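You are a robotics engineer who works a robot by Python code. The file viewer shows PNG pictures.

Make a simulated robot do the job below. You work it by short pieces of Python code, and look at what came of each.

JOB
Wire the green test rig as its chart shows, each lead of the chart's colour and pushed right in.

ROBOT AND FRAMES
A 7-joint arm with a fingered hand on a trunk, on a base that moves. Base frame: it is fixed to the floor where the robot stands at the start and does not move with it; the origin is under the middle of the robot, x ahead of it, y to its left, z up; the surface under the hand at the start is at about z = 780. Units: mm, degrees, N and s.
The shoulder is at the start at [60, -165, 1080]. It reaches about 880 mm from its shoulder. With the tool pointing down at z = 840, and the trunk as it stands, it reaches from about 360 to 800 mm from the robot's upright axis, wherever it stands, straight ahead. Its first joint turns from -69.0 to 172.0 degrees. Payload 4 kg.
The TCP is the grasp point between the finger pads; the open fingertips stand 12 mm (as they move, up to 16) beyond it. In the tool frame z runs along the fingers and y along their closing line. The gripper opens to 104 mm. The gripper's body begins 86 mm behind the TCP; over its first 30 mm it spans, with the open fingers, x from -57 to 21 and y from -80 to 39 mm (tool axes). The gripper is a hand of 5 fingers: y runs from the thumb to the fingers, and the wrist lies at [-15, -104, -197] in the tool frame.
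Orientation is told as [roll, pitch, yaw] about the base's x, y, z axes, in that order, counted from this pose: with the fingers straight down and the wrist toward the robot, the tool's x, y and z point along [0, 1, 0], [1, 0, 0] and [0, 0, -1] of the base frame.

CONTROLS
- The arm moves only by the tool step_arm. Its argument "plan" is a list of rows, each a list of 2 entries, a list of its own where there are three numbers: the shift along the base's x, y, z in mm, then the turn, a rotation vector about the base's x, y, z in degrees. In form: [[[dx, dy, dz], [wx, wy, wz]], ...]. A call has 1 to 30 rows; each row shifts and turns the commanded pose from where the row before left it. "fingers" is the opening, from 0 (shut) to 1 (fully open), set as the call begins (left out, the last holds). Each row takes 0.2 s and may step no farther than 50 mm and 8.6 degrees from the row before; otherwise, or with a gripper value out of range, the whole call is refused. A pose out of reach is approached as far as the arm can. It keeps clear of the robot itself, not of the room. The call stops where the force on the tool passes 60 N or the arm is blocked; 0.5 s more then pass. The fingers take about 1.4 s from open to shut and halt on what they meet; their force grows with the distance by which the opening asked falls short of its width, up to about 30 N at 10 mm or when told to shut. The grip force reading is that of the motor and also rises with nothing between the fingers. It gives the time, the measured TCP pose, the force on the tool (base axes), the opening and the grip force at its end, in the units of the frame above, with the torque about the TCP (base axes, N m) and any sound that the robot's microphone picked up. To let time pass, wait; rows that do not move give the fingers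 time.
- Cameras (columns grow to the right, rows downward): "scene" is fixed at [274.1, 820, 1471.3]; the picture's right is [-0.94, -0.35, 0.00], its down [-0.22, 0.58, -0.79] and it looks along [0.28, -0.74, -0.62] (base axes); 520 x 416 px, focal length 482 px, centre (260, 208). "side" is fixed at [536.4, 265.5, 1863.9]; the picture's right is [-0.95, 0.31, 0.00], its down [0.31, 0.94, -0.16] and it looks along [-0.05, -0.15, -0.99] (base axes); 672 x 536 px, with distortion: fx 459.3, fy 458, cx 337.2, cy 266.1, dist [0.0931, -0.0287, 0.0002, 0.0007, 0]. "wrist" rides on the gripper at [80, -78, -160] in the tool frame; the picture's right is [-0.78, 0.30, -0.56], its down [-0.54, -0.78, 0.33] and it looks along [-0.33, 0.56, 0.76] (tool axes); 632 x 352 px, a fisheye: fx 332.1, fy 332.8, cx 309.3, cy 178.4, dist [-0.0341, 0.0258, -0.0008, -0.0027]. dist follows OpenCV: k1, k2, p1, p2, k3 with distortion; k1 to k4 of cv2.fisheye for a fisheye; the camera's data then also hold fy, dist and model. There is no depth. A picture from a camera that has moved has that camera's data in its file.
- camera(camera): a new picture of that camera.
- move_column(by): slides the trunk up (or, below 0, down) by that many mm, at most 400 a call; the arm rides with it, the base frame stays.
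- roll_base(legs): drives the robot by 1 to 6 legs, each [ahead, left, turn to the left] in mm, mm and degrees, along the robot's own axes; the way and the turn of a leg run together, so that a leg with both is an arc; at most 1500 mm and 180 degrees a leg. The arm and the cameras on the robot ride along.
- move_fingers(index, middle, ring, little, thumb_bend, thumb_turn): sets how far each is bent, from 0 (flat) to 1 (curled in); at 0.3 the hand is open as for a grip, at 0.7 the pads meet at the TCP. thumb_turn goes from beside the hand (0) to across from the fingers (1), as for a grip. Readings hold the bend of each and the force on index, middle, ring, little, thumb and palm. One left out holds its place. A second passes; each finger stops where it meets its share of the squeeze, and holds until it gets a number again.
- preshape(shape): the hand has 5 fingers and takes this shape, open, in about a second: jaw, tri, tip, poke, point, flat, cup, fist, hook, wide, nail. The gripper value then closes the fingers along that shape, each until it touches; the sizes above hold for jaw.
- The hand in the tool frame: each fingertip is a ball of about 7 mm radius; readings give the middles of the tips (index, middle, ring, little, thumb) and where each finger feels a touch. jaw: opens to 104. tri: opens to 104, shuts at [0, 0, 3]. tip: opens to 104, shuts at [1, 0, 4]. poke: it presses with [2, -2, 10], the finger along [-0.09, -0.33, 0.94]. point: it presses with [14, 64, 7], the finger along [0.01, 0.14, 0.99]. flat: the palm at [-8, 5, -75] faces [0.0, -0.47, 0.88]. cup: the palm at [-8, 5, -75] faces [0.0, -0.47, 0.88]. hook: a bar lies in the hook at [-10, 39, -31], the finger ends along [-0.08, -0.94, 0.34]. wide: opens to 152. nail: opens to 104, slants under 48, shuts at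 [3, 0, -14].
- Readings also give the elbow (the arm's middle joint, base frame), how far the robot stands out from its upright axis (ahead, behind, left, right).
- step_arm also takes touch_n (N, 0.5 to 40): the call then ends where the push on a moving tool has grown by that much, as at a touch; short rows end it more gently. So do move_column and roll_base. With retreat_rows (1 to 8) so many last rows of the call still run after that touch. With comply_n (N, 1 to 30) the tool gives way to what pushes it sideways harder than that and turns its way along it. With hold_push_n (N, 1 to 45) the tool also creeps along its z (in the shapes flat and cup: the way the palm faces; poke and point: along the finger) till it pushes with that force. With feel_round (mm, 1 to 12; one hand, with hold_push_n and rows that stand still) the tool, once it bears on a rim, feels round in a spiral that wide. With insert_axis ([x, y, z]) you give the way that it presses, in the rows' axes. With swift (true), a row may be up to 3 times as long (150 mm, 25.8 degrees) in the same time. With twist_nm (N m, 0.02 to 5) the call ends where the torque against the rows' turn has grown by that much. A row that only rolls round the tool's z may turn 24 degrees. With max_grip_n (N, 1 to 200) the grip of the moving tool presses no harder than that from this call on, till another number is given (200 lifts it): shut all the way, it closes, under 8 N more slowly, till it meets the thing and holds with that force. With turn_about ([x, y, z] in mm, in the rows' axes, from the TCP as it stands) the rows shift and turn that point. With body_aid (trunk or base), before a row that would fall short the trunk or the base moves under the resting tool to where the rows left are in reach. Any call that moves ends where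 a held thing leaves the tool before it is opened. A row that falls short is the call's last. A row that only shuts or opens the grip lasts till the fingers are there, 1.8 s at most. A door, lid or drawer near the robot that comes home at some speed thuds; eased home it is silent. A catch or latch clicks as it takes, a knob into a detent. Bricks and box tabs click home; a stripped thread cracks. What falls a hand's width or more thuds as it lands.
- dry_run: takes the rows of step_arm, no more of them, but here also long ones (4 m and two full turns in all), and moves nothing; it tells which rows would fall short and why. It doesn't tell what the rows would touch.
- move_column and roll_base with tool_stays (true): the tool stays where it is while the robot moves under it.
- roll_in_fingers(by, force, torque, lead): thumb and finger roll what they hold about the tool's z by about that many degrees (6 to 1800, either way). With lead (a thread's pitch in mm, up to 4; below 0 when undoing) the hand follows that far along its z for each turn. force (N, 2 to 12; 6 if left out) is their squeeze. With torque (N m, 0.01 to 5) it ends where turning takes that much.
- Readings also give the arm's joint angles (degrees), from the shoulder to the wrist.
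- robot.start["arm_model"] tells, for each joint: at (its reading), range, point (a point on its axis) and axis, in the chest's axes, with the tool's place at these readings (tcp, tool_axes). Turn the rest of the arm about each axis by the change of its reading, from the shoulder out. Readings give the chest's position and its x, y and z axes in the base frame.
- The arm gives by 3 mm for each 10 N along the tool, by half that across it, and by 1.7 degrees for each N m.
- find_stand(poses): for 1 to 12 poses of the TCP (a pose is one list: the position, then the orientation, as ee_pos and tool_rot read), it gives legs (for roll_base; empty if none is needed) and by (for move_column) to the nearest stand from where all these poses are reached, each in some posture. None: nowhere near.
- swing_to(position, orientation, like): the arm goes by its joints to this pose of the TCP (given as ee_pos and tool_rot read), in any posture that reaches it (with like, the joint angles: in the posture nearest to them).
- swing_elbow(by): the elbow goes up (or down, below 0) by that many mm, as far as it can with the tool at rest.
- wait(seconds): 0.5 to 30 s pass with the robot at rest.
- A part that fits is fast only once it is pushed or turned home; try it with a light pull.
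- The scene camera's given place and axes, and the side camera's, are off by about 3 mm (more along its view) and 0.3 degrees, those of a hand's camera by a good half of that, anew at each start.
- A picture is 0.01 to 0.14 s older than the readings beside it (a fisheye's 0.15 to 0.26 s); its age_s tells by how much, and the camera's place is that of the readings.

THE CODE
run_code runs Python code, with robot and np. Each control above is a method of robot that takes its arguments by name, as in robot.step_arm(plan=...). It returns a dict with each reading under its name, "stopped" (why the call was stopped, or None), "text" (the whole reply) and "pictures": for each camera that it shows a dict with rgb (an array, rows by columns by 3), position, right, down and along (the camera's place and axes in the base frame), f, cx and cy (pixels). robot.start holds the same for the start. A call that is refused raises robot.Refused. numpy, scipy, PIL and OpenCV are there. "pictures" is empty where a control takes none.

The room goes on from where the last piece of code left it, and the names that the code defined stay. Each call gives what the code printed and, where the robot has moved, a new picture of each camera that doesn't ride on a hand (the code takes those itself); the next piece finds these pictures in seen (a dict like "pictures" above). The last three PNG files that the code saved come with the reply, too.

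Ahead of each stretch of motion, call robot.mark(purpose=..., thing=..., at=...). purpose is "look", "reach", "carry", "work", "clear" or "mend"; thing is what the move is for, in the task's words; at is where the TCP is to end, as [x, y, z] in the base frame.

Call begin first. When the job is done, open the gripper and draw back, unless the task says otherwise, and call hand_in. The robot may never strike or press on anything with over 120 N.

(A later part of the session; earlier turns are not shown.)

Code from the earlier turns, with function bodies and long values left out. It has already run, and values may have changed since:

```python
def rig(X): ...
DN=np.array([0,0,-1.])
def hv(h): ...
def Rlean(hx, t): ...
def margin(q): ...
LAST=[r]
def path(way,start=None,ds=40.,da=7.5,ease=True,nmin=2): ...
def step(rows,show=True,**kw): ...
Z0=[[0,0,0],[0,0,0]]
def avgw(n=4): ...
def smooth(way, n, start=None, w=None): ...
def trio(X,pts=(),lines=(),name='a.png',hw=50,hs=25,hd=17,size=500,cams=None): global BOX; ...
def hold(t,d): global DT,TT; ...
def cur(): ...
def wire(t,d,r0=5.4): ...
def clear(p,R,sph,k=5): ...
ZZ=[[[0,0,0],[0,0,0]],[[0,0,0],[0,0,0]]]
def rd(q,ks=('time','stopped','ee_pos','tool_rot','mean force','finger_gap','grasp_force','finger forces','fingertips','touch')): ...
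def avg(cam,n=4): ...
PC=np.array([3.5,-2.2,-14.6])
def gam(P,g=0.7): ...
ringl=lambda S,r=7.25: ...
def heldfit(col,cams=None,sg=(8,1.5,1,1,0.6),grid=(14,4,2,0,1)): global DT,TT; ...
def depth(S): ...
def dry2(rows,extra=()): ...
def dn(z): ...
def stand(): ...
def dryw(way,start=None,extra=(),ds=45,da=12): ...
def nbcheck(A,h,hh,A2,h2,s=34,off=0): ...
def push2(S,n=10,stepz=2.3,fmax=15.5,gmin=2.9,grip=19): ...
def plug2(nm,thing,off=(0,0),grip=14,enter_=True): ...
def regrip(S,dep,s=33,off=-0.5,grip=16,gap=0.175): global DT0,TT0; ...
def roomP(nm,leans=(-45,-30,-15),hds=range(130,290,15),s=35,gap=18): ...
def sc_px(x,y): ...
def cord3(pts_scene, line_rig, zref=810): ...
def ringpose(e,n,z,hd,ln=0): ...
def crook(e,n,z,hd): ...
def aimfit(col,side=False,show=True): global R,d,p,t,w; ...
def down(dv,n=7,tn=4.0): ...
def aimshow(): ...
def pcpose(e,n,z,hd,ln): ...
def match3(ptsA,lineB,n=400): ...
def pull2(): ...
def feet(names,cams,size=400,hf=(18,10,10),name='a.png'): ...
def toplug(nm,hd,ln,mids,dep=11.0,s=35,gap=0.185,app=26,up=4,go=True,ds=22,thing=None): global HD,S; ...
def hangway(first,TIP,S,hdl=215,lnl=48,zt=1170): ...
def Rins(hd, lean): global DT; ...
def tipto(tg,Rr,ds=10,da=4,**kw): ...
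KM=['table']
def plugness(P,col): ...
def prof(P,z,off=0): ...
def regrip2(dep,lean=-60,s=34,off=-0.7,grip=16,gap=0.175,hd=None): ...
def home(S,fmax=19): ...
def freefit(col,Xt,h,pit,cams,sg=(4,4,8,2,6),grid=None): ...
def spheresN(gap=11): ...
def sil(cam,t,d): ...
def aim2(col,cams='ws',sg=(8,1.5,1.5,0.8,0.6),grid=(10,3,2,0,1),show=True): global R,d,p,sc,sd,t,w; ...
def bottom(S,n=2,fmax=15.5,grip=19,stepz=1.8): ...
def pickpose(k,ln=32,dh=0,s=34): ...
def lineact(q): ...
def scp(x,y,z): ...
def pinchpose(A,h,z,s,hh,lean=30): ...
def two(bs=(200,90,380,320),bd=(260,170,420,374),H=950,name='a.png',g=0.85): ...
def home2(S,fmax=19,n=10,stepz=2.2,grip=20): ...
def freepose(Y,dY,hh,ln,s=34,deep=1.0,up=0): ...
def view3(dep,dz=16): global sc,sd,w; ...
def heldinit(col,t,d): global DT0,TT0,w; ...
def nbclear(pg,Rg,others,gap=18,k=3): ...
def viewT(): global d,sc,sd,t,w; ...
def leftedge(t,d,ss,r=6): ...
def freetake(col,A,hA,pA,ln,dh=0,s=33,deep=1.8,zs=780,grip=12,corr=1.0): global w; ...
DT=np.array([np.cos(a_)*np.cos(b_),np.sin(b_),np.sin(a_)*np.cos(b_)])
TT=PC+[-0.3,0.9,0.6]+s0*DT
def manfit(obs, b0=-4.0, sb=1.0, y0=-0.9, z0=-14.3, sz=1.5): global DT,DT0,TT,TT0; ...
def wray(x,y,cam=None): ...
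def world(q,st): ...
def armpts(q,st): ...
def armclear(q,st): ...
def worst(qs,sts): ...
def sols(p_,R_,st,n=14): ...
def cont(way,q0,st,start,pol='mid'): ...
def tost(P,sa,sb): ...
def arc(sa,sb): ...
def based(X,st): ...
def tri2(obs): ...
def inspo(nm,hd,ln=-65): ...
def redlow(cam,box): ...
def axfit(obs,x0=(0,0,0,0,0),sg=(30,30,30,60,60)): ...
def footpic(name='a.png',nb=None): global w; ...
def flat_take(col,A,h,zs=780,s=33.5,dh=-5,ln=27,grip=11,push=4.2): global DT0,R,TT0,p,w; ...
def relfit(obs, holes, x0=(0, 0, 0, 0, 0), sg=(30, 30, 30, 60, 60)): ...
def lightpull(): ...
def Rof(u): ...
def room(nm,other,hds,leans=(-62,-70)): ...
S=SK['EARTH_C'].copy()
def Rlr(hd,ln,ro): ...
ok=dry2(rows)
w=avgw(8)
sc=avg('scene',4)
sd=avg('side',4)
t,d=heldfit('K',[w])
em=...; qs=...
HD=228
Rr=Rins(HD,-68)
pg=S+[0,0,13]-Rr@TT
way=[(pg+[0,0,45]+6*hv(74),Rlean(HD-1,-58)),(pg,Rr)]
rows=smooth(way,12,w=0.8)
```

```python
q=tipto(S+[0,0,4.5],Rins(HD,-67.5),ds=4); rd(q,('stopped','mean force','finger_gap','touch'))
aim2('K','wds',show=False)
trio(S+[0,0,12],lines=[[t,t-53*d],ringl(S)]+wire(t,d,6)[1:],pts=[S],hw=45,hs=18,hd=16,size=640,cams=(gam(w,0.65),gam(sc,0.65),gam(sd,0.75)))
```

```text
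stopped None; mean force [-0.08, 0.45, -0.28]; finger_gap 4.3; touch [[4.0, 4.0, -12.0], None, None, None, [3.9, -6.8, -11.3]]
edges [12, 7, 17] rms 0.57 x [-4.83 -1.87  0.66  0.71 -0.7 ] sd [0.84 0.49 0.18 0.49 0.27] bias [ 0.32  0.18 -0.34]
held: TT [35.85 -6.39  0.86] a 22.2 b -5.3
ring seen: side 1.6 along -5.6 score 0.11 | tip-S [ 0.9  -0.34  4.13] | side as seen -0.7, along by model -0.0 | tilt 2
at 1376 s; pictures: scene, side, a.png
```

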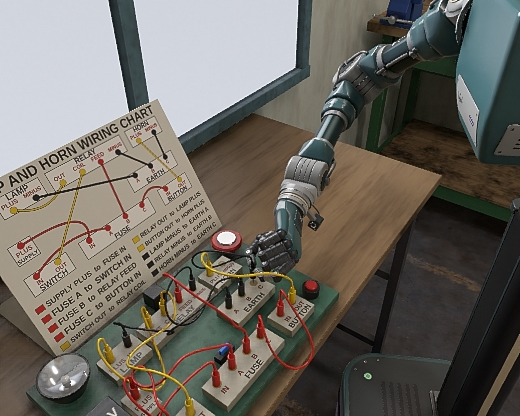

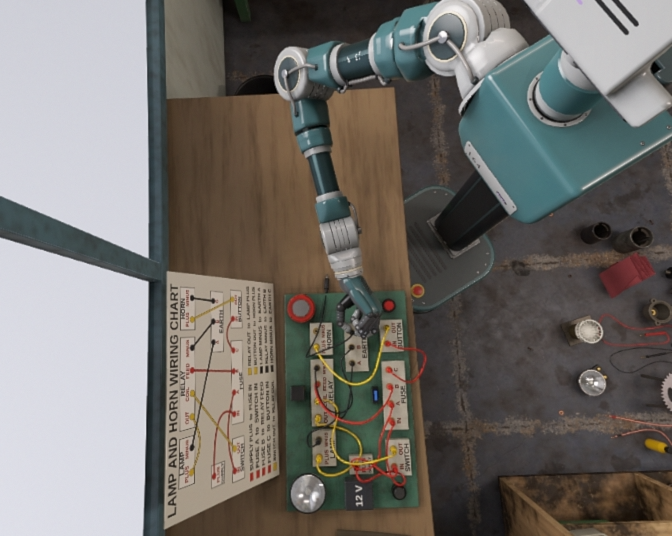

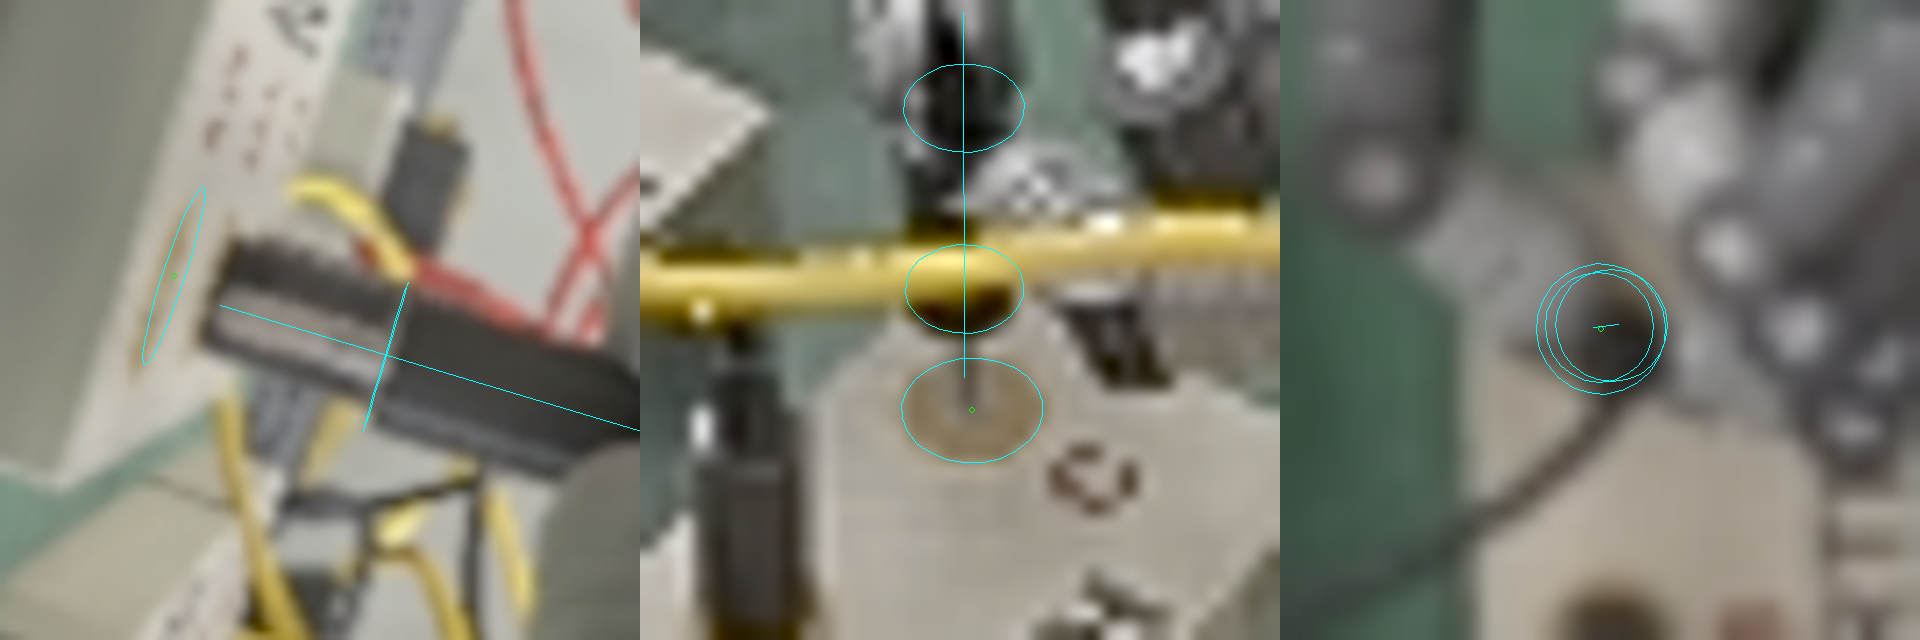

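```python
robot.mark(purpose='work',thing='black plug into EARTH C',at=(cur()[0]-[0,0,18]).tolist())
q=step(dn(1.5)*7+ZZ,touch_n=2.7,show=False); rd(q,('stopped','wrist_force','mean force','finger_gap','touch')); print('depth',depth(S))
view3(depth(S))
```

```text
stopped stopped in row 5: the force on the tool changed by as much as was asked; the commanded pose now lies on the row's line, as far along as the tool got; wrist_force [0.4, 0.8, 1.6]; mean force None; finger_gap 5.0; touch [[3.1, 3.9, -11.6], None, None, None, [3.3, -7.7, -10.3]]
depth -0.01330009135142518
at 1377 s; pictures: scene, side, a.png
```

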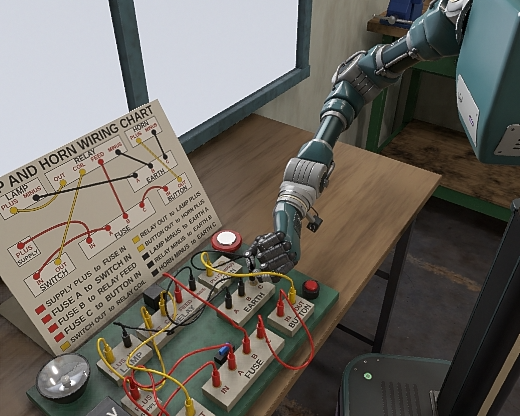

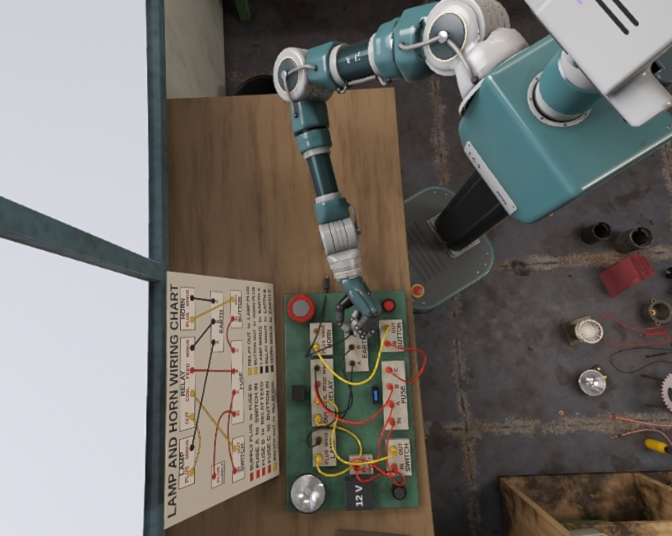

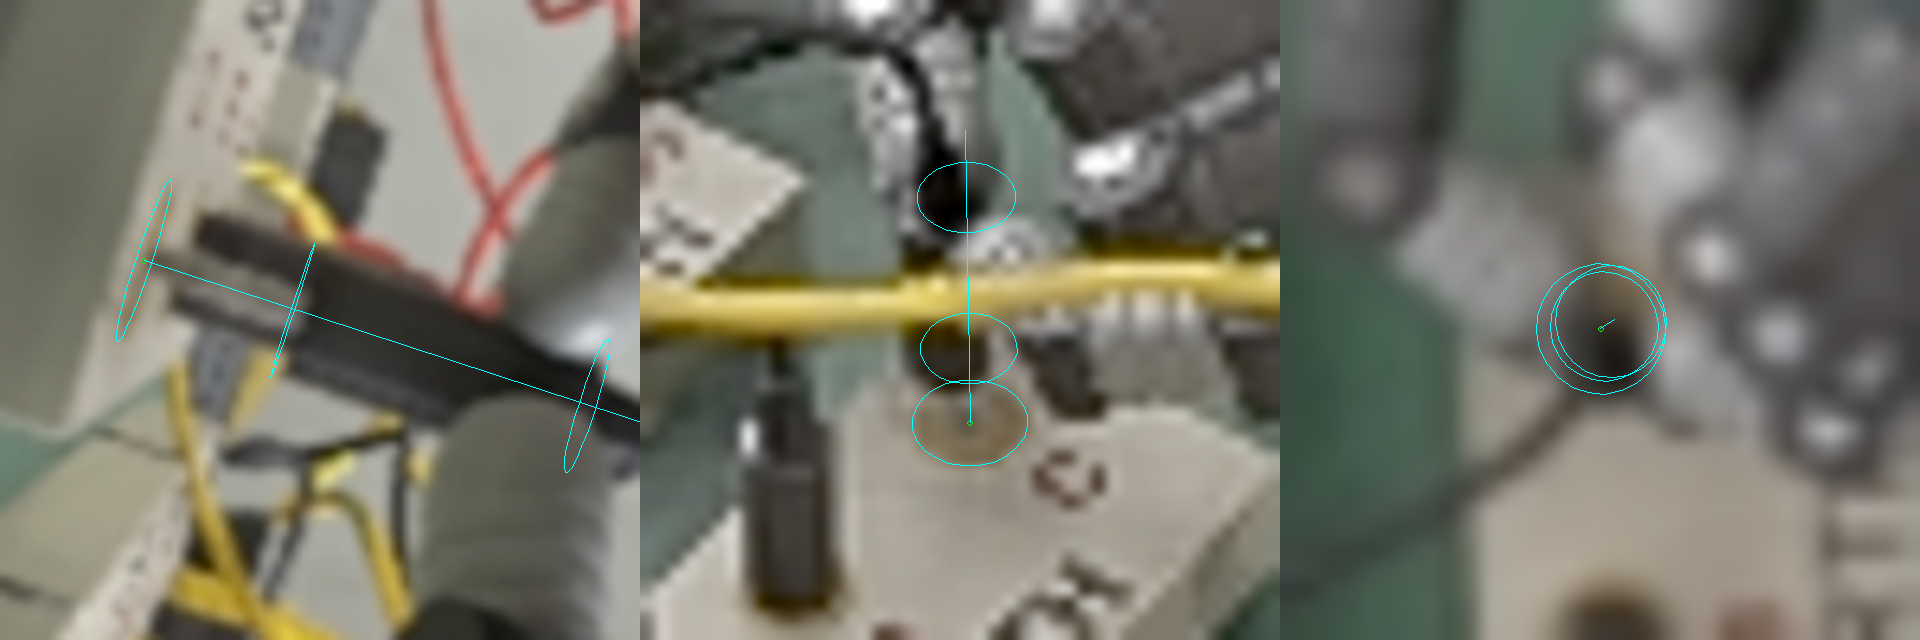

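```python
p,R=cur(); print('model tip-S',p+R@TT-S, LAST[0]['ee_pos'],LAST[0]['tool_rot'],LAST[0]['joint angles'])
aim2('K','wds',show=False)
w=avgw(10); sc=avg('scene',16); sd=avg('side',12)
trio(S+[0,0,12],hw=36,hs=15,hd=12,size=640,cams=(gam(w,0.55),gam(sc,0.55),gam(sd,0.65)),name='b.png')
trio(S+[0,0,12],lines=[[t,t-53*d],ringl(S)]+wire(t,d,6)[1:],pts=[S],hw=36,hs=15,hd=12,size=640,cams=(gam(w,0.55),gam(sc,0.55),gam(sd,0.65)))
```

```text
model tip-S [1.4  0.38 0.01] [510.3, 269.6, 854.0] [-67.6, -3.8, 136.5] [38.1, 38.4, -84.1, 107.9, -137.1, 3.1, 106.8]
edges [12, 13, 17] rms 0.76 x [-6.41  0.59 -0.08  0.71 -0.4 ] sd [0.22 0.37 0.21 0.41 0.23] bias [-0.21 -0.53 -0.6 ]
held: TT [35.65 -4.5  -0.28] a 20.6 b -2.8
ring seen: side 0.2 along 2.5 score 0.09 | tip-S [-0.6   0.95  0.76] | side as seen -1.1, along by model 0.7 | tilt 2
at 1377 s; pictures: b.png, a.png
```

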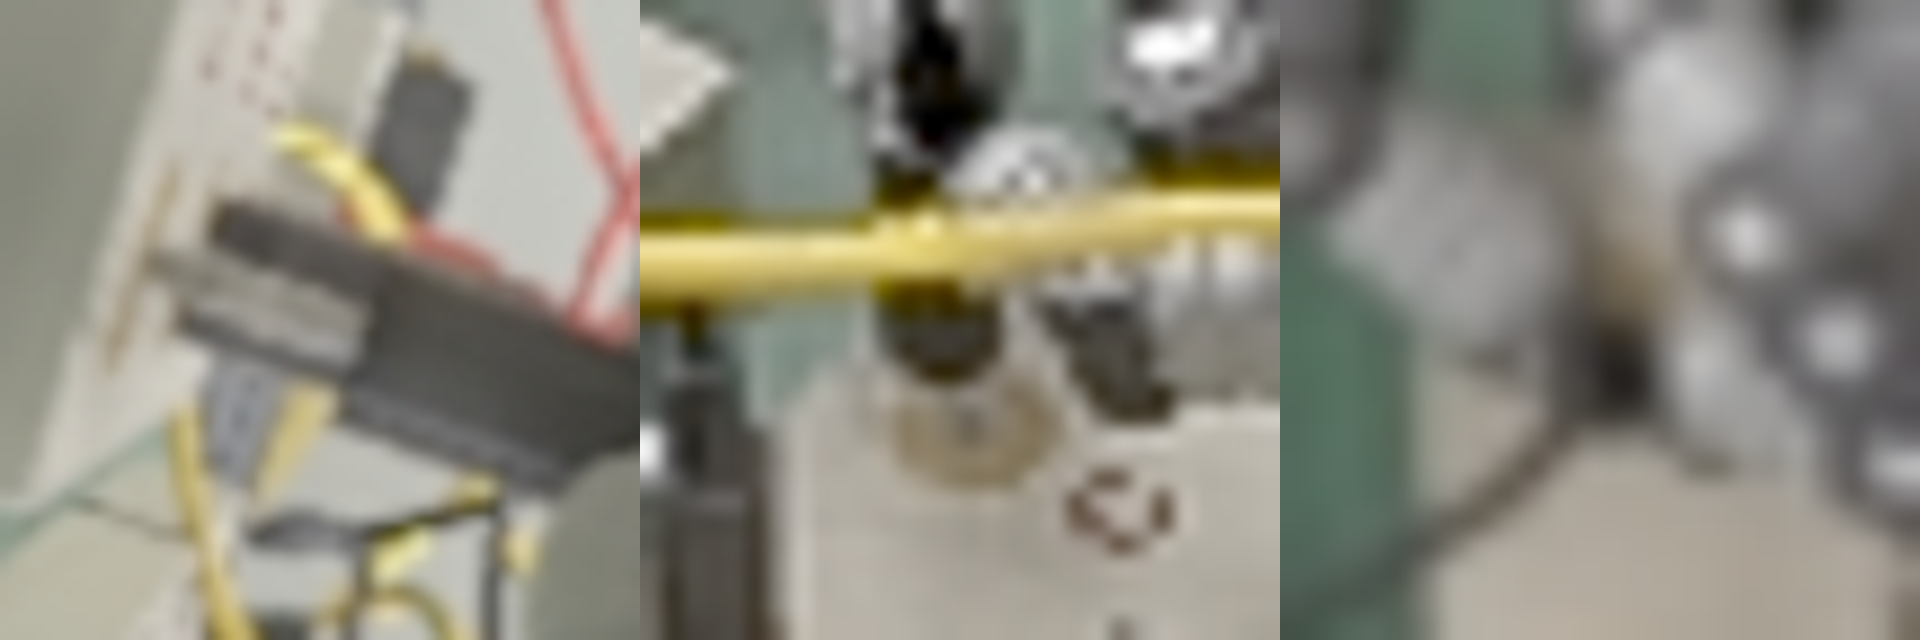

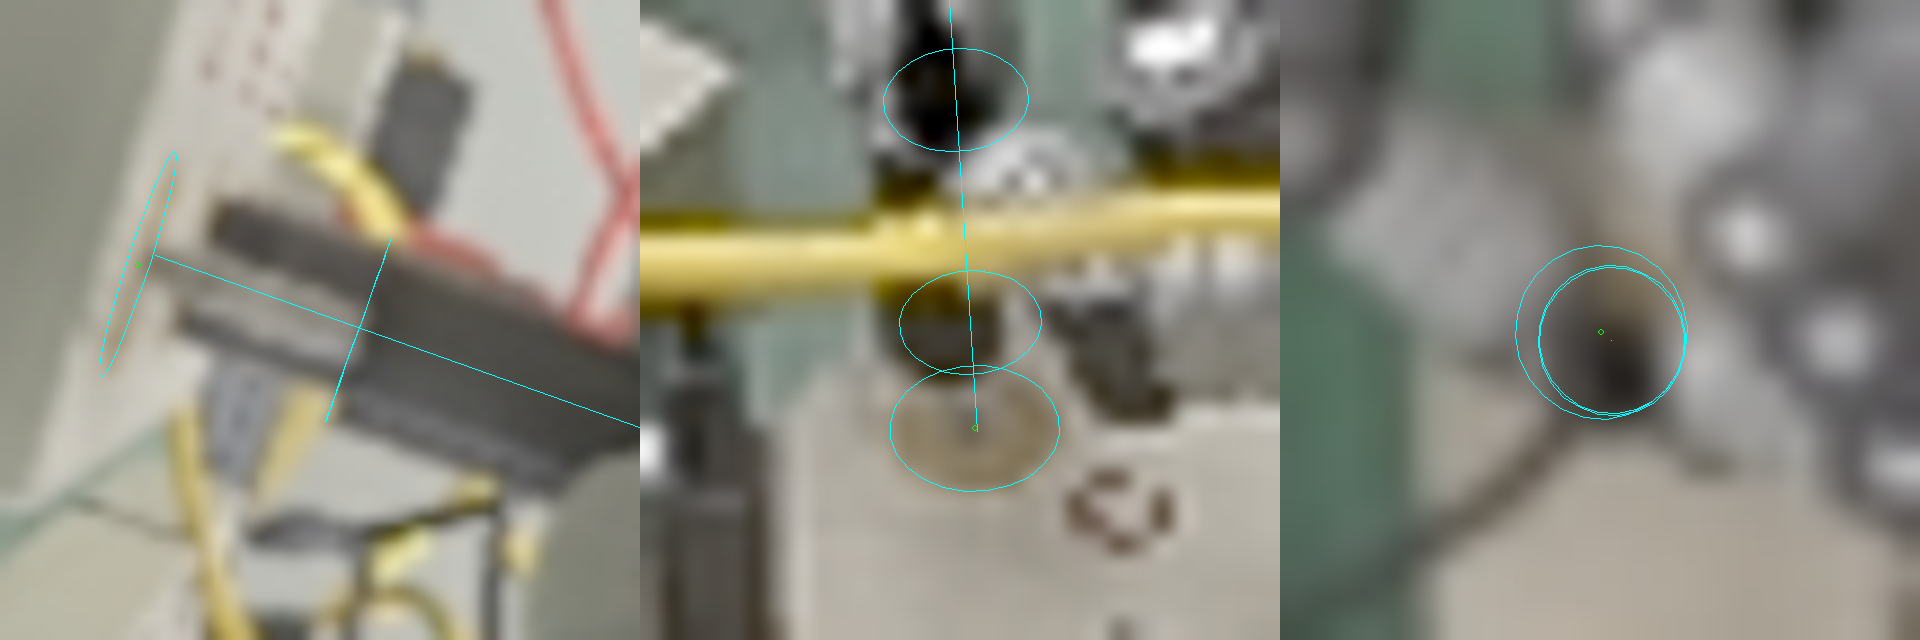

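```python
t_,d_=relfit([(0,152,259,0.4),(14,362,332,0.5),(14,941,338,0.3),(40.5,936,112,0.6),(44,1620,372,0.7)],{0:(142,268),1:(972,428)})
print(rig(t_)-rig(S))
```

```text
tip-S [0.6  3.96 0.04] lean of the tail to x,y [ 0.86 -0.42] sd [0.37 0.94 0.17 1.17 2.19] res [-0.  -0.   0.2  0.5  0.6  0.6  0.1  0.3 -0.2 -0.1]
tail toward far 0.3 thumb 0.9
pinch in tool [ 3.77 -1.6  -9.93] dir [ 0.93 -0.05  0.37]
[ 3.97 -0.54  0.04]
at 1377 s; pictures: none, as the robot has not moved
```

```python
hold(t_,d_)
robot.mark(purpose='mend',thing='black plug into EARTH C',at=(cur()[0]-[0.6,3.8,6]).tolist())
q=step([[[0,0,2.2],[0,0,0]],[[-0.3,-1.9,0.6],[0,0,0]],[[-0.3,-1.9,0],[0,0,0]]]+ZZ,show=False); rd(q,('mean force','finger_gap','touch'))
p,R=cur(); print(p+R@TT-S)
w=avgw(10); sc=avg('scene',16); sd=avg('side',12)
t,d=p+R@TT,R@DT
trio(S+[0,0,12],hw=36,hs=15,hd=12,size=640,cams=(gam(w,0.55),gam(sc,0.55),gam(sd,0.65)),name='b.png')
trio(S+[0,0,12],lines=[[t,t-53*d],ringl(S)]+wire(t,d,5.4)[1:],pts=[S],hw=36,hs=15,hd=12,size=640,cams=(gam(w,0.55),gam(sc,0.55),gam(sd,0.65)))
```

```text
mean force [-0.15, -0.23, 0.11]; finger_gap 4.6; touch [[3.1, 3.6, -12.5], None, None, None, [3.1, -7.9, -12.1]]
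[0.17 0.3  3.15]
at 1378 s; pictures: scene, side, b.png, a.png
```

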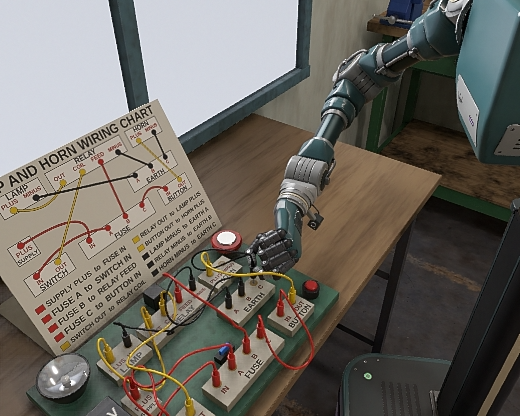

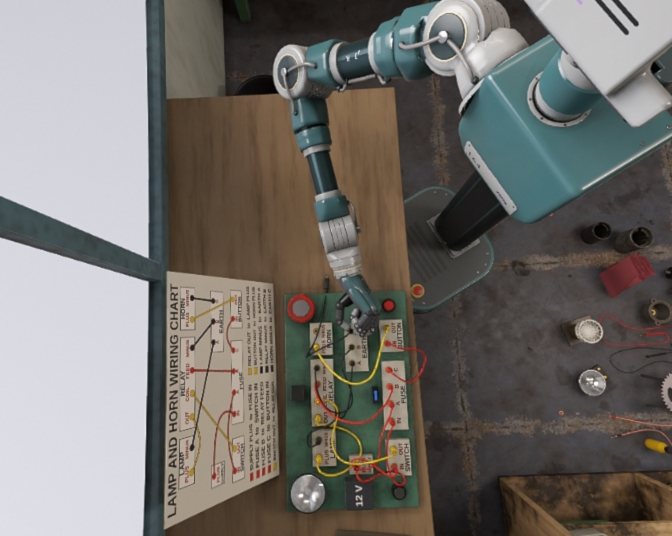

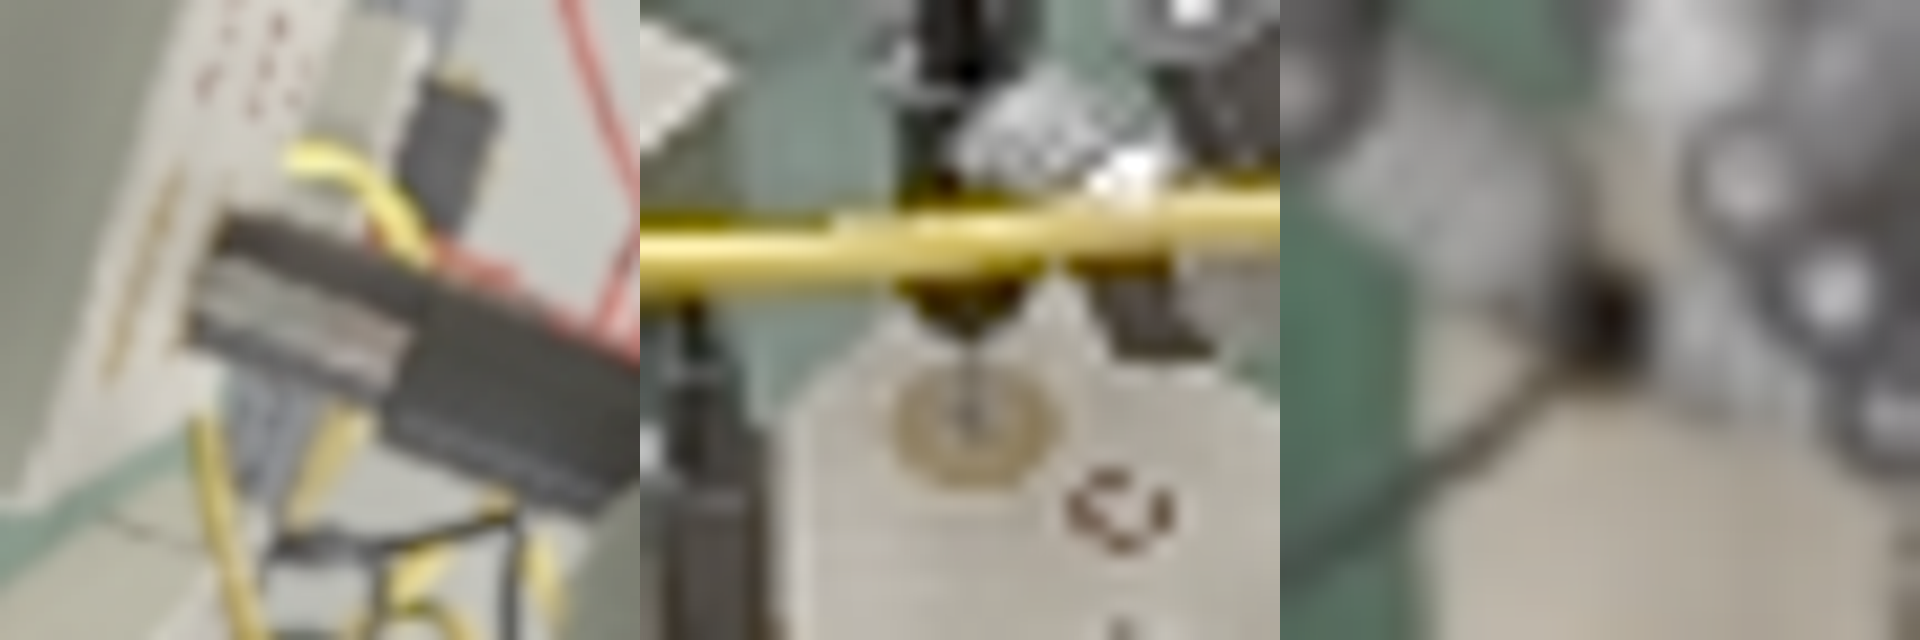

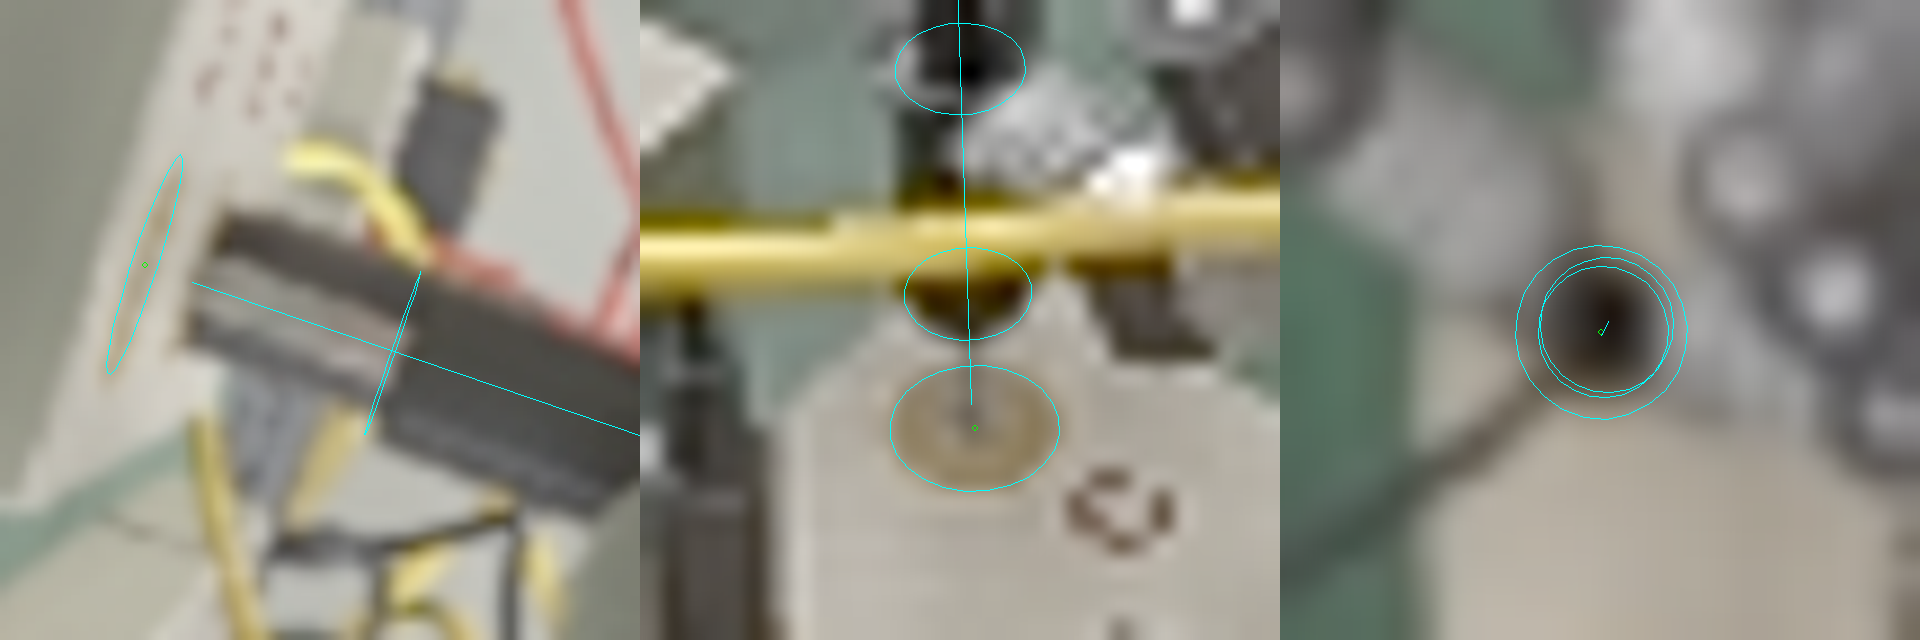

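```python
robot.mark(purpose='work',thing='black plug into EARTH C',at=(cur()[0]-[0,0,17]).tolist())
q=step([[[0,-0.6,-1.2],[0,0,0]]]+dn(1.5)*6+ZZ,touch_n=2.7,show=False); rd(q,('stopped','wrist_force','mean force','finger_gap','touch')); print('depth',depth(S))
view3(depth(S))
```

```text
stopped stopped in row 8: the force on the tool changed by as much as was asked; the commanded pose now lies on the row's line, as far along as the tool got; wrist_force [-0.2, -0.5, 0.9]; mean force None; finger_gap 4.6; touch [[1.8, 4.0, -11.2], None, None, None, [2.2, -7.2, -10.9]]
depth 4.248189001369042
at 1380 s; pictures: scene, side, a.png
```

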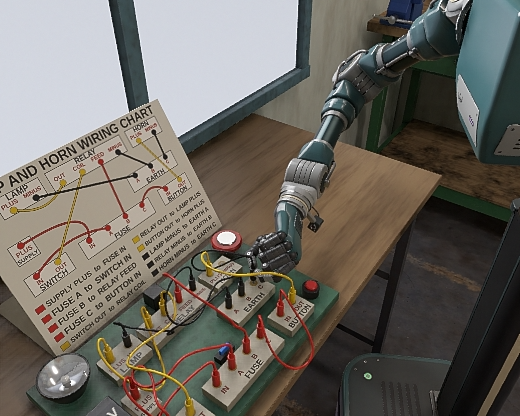

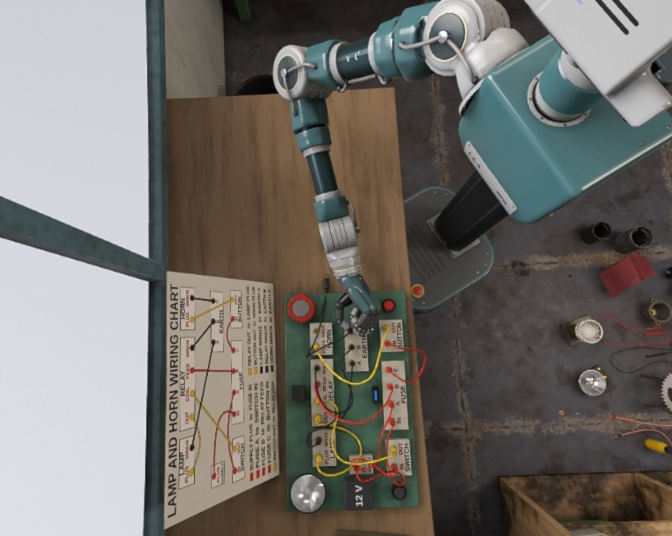

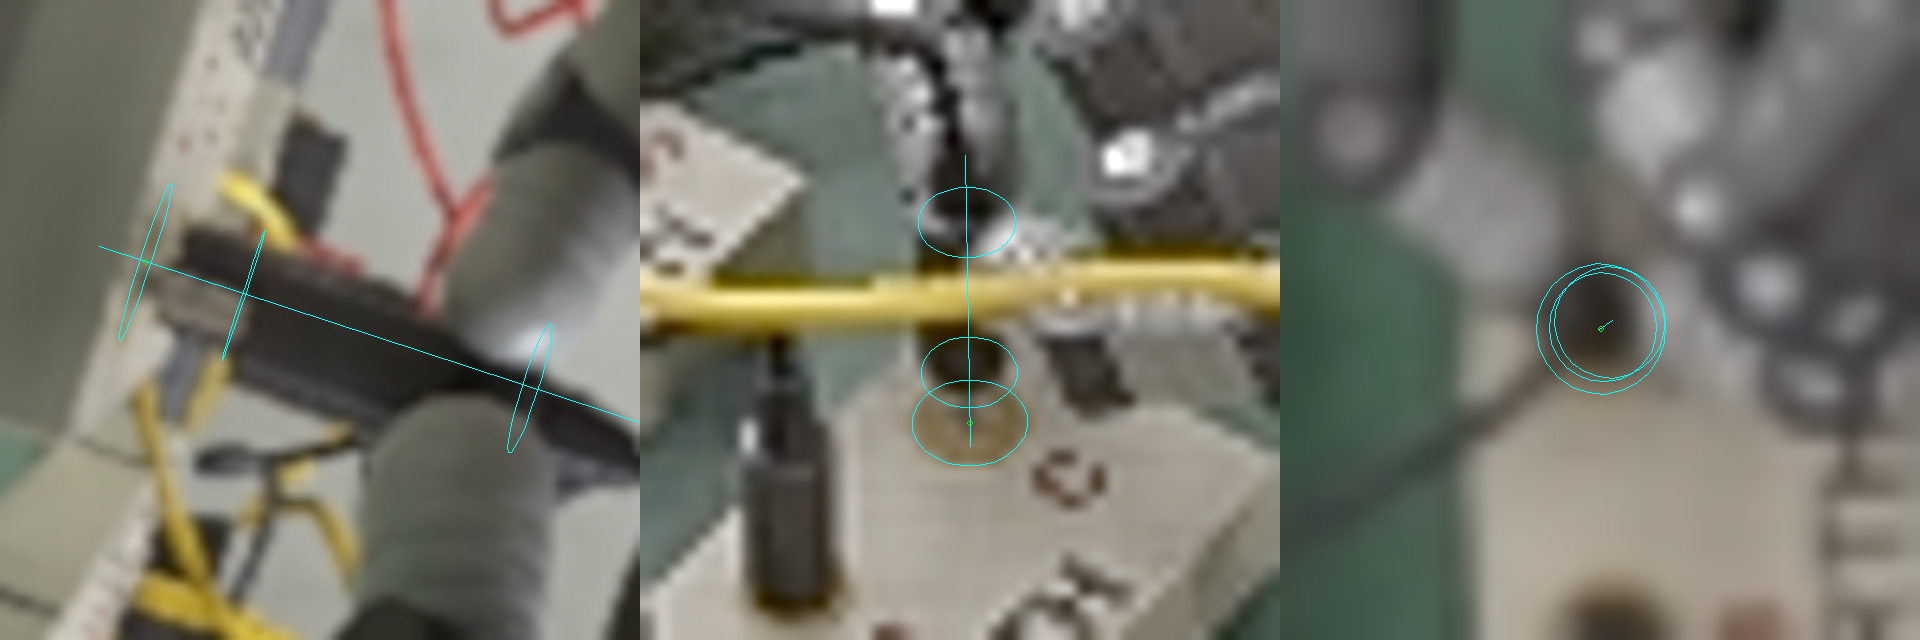

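```python
c=0.9*hv(HD-90)-0.6*hv(HD)
q=step([[[c[0],c[1],-1.6],[0,0,0]]]+ZZ,show=False,max_grip_n=14); lineact(q)
for i in range(2):
    if q['finger_gap']<3.4 or q['mean force'][2]>8: break
    c=-0.3*hv(HD)
    q=step([[[c[0],c[1],-1.8],[0,0,0]]]+ZZ,show=False,max_grip_n=16); lineact(q)
rd(q,('touch','finger forces'))
view3(depth(S))
```

```text
F [-0.24, 0.67, 2.95] gap 3.7 line near -5.7 index 7.1 | pinch near -0.8 index 0.5 up 27.8 | depth 4.0 []
F [-0.11, -0.59, 2.31] gap 3.3 line near 13.3 index -29.4 | pinch near -2.0 index -2.6 up 30.0 | depth 6.8 []
touch [[-0.1, 3.5, -8.7], None, None, None, [0.4, -6.9, -8.3]]; finger forces [13.7, 0.0, 0.0, 0.1, 13.9, 0.0]
at 1382 s; pictures: scene, side, a.png
```

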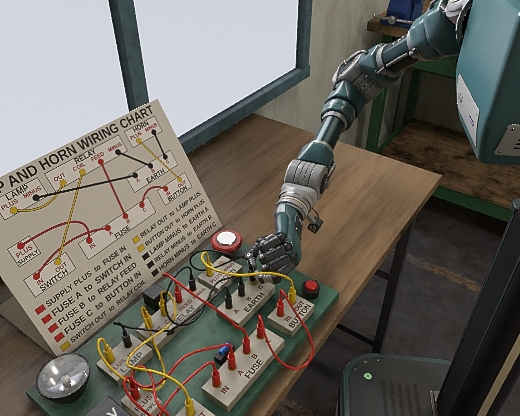

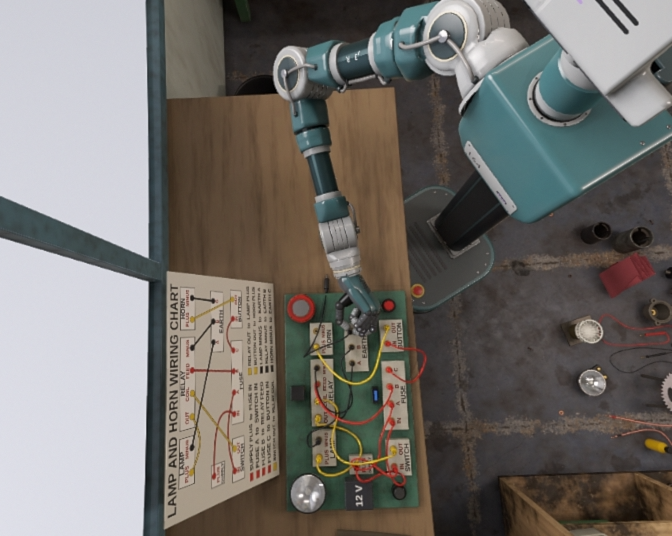

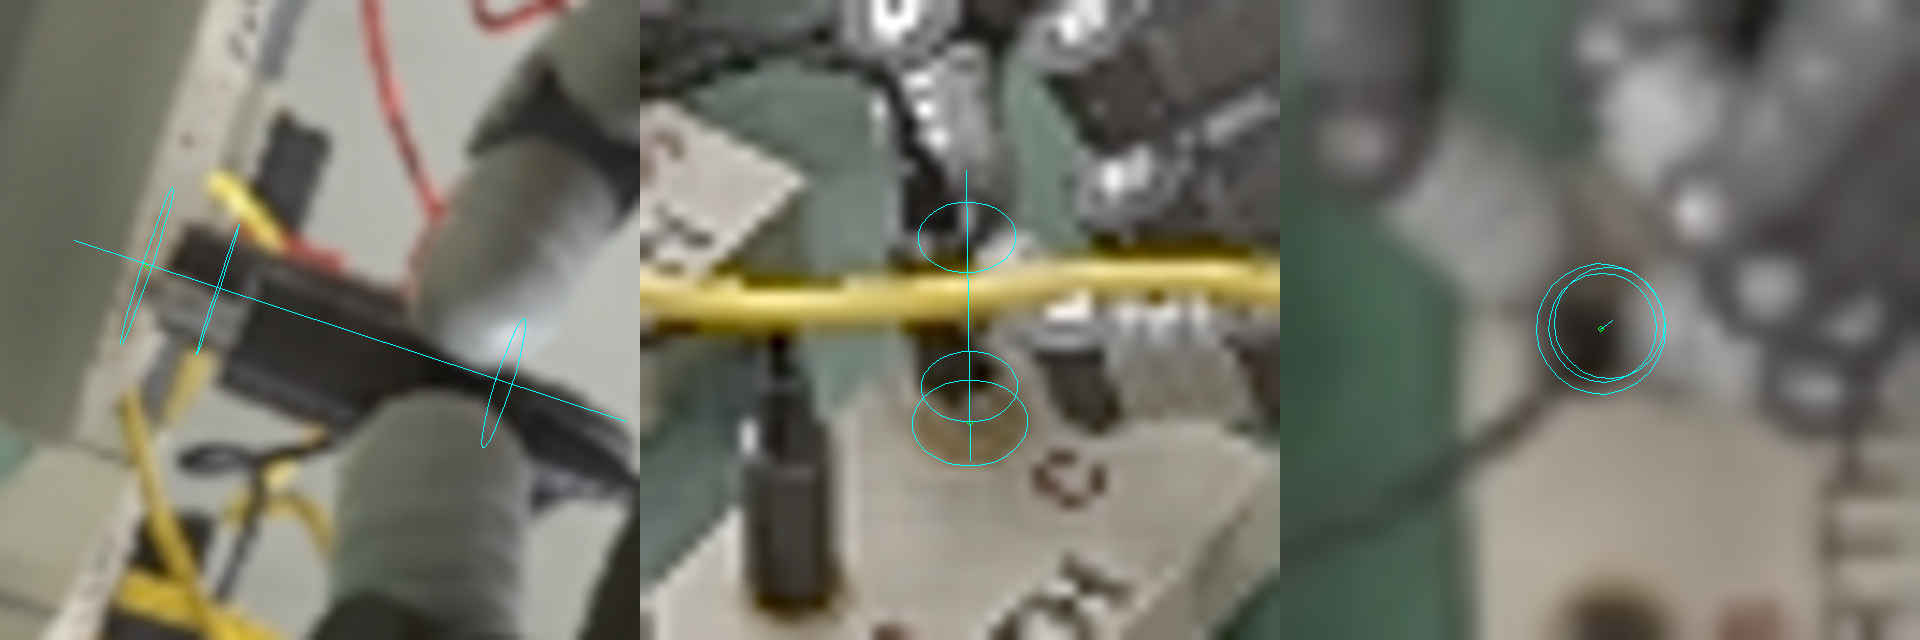

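```python
w=avgw(10); sc=avg('scene',16); sd=avg('side',12)
trio(S+[0,0,18],hw=48,hs=18,hd=12,size=640,cams=(gam(w,0.5),gam(sc,0.55),gam(sd,0.6)),name='b.png')
p,R=cur(); print([ (p+R@np.array(f)-S).round(1) for f in (LAST[0]['fingertips'][0],LAST[0]['fingertips'][4])], p+R@PC-S)
```

```text
[array([-6.8,  2. , 30.1]), array([  5.9, -12.5,  29.9])] [-1.15 -5.53 29.19]
at 1382 s; pictures: b.png
```

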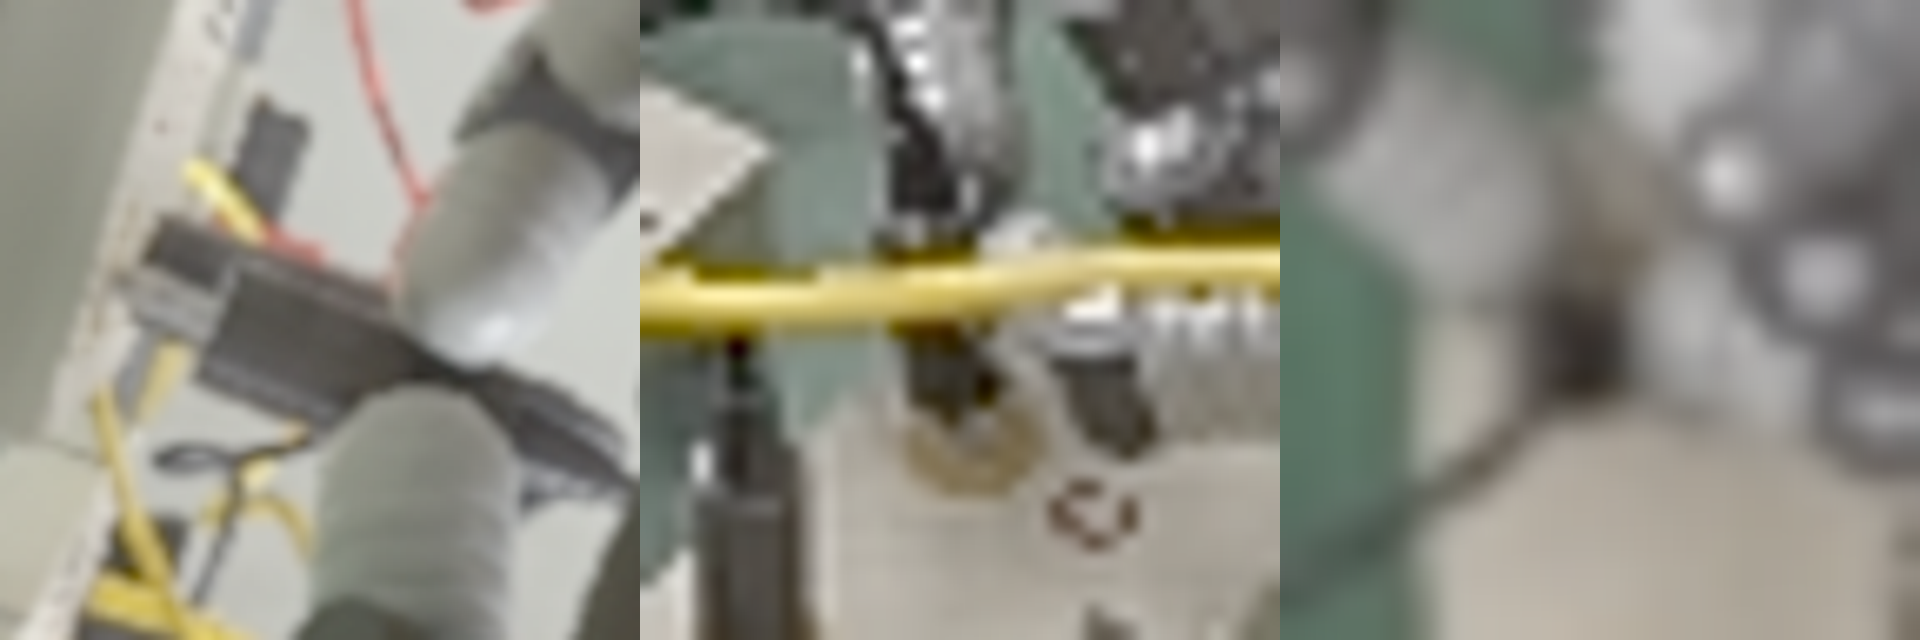

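```python
robot.mark(purpose='mend',thing='black plug in EARTH C',at=(S+[0,0,28.5]-Rlean(HD,-63)@PC).tolist())
Rr=Rlean(HD,-63); G=S+[0,0,33.5-5]-1.2*hv(HD)+0.8*hv(HD+90); pg=G-Rr@PC
q=step([[[0,0,0.6],[0,0,0]]],fingers=0.175,show=False)
p,R=cur(); print(pg-p); rows=path([(pg,Rr)],start=(p,R),ds=3,da=3,ease=False)[0]
q=step(rows+[Z0],show=False); rd(q,('wrist_force','finger forces','touch','finger_gap'))
w=avgw(8); sc=avg('scene',12); sd=avg('side',10); p,R=cur(); F=[p+R@np.array(f) for f in LAST[0]['fingertips']]
trio(S+[0,0,18],pts=[S,F[0],F[4],p+R@PC],lines=wire(S-[0,0,5],DN,5.4),hw=52,hs=20,hd=13,size=640,cams=(gam(w,0.55),gam(sc,0.55),gam(sd,0.6)))
```

```text
[ 2.47  5.   -1.95]
wrist_force [0.0, -0.5, 0.0]; finger forces [0.1, 0.0, 0.0, 0.0, 0.0, 0.1]; touch None; finger_gap 18.0
at 1384 s; pictures: scene, side, a.png
```

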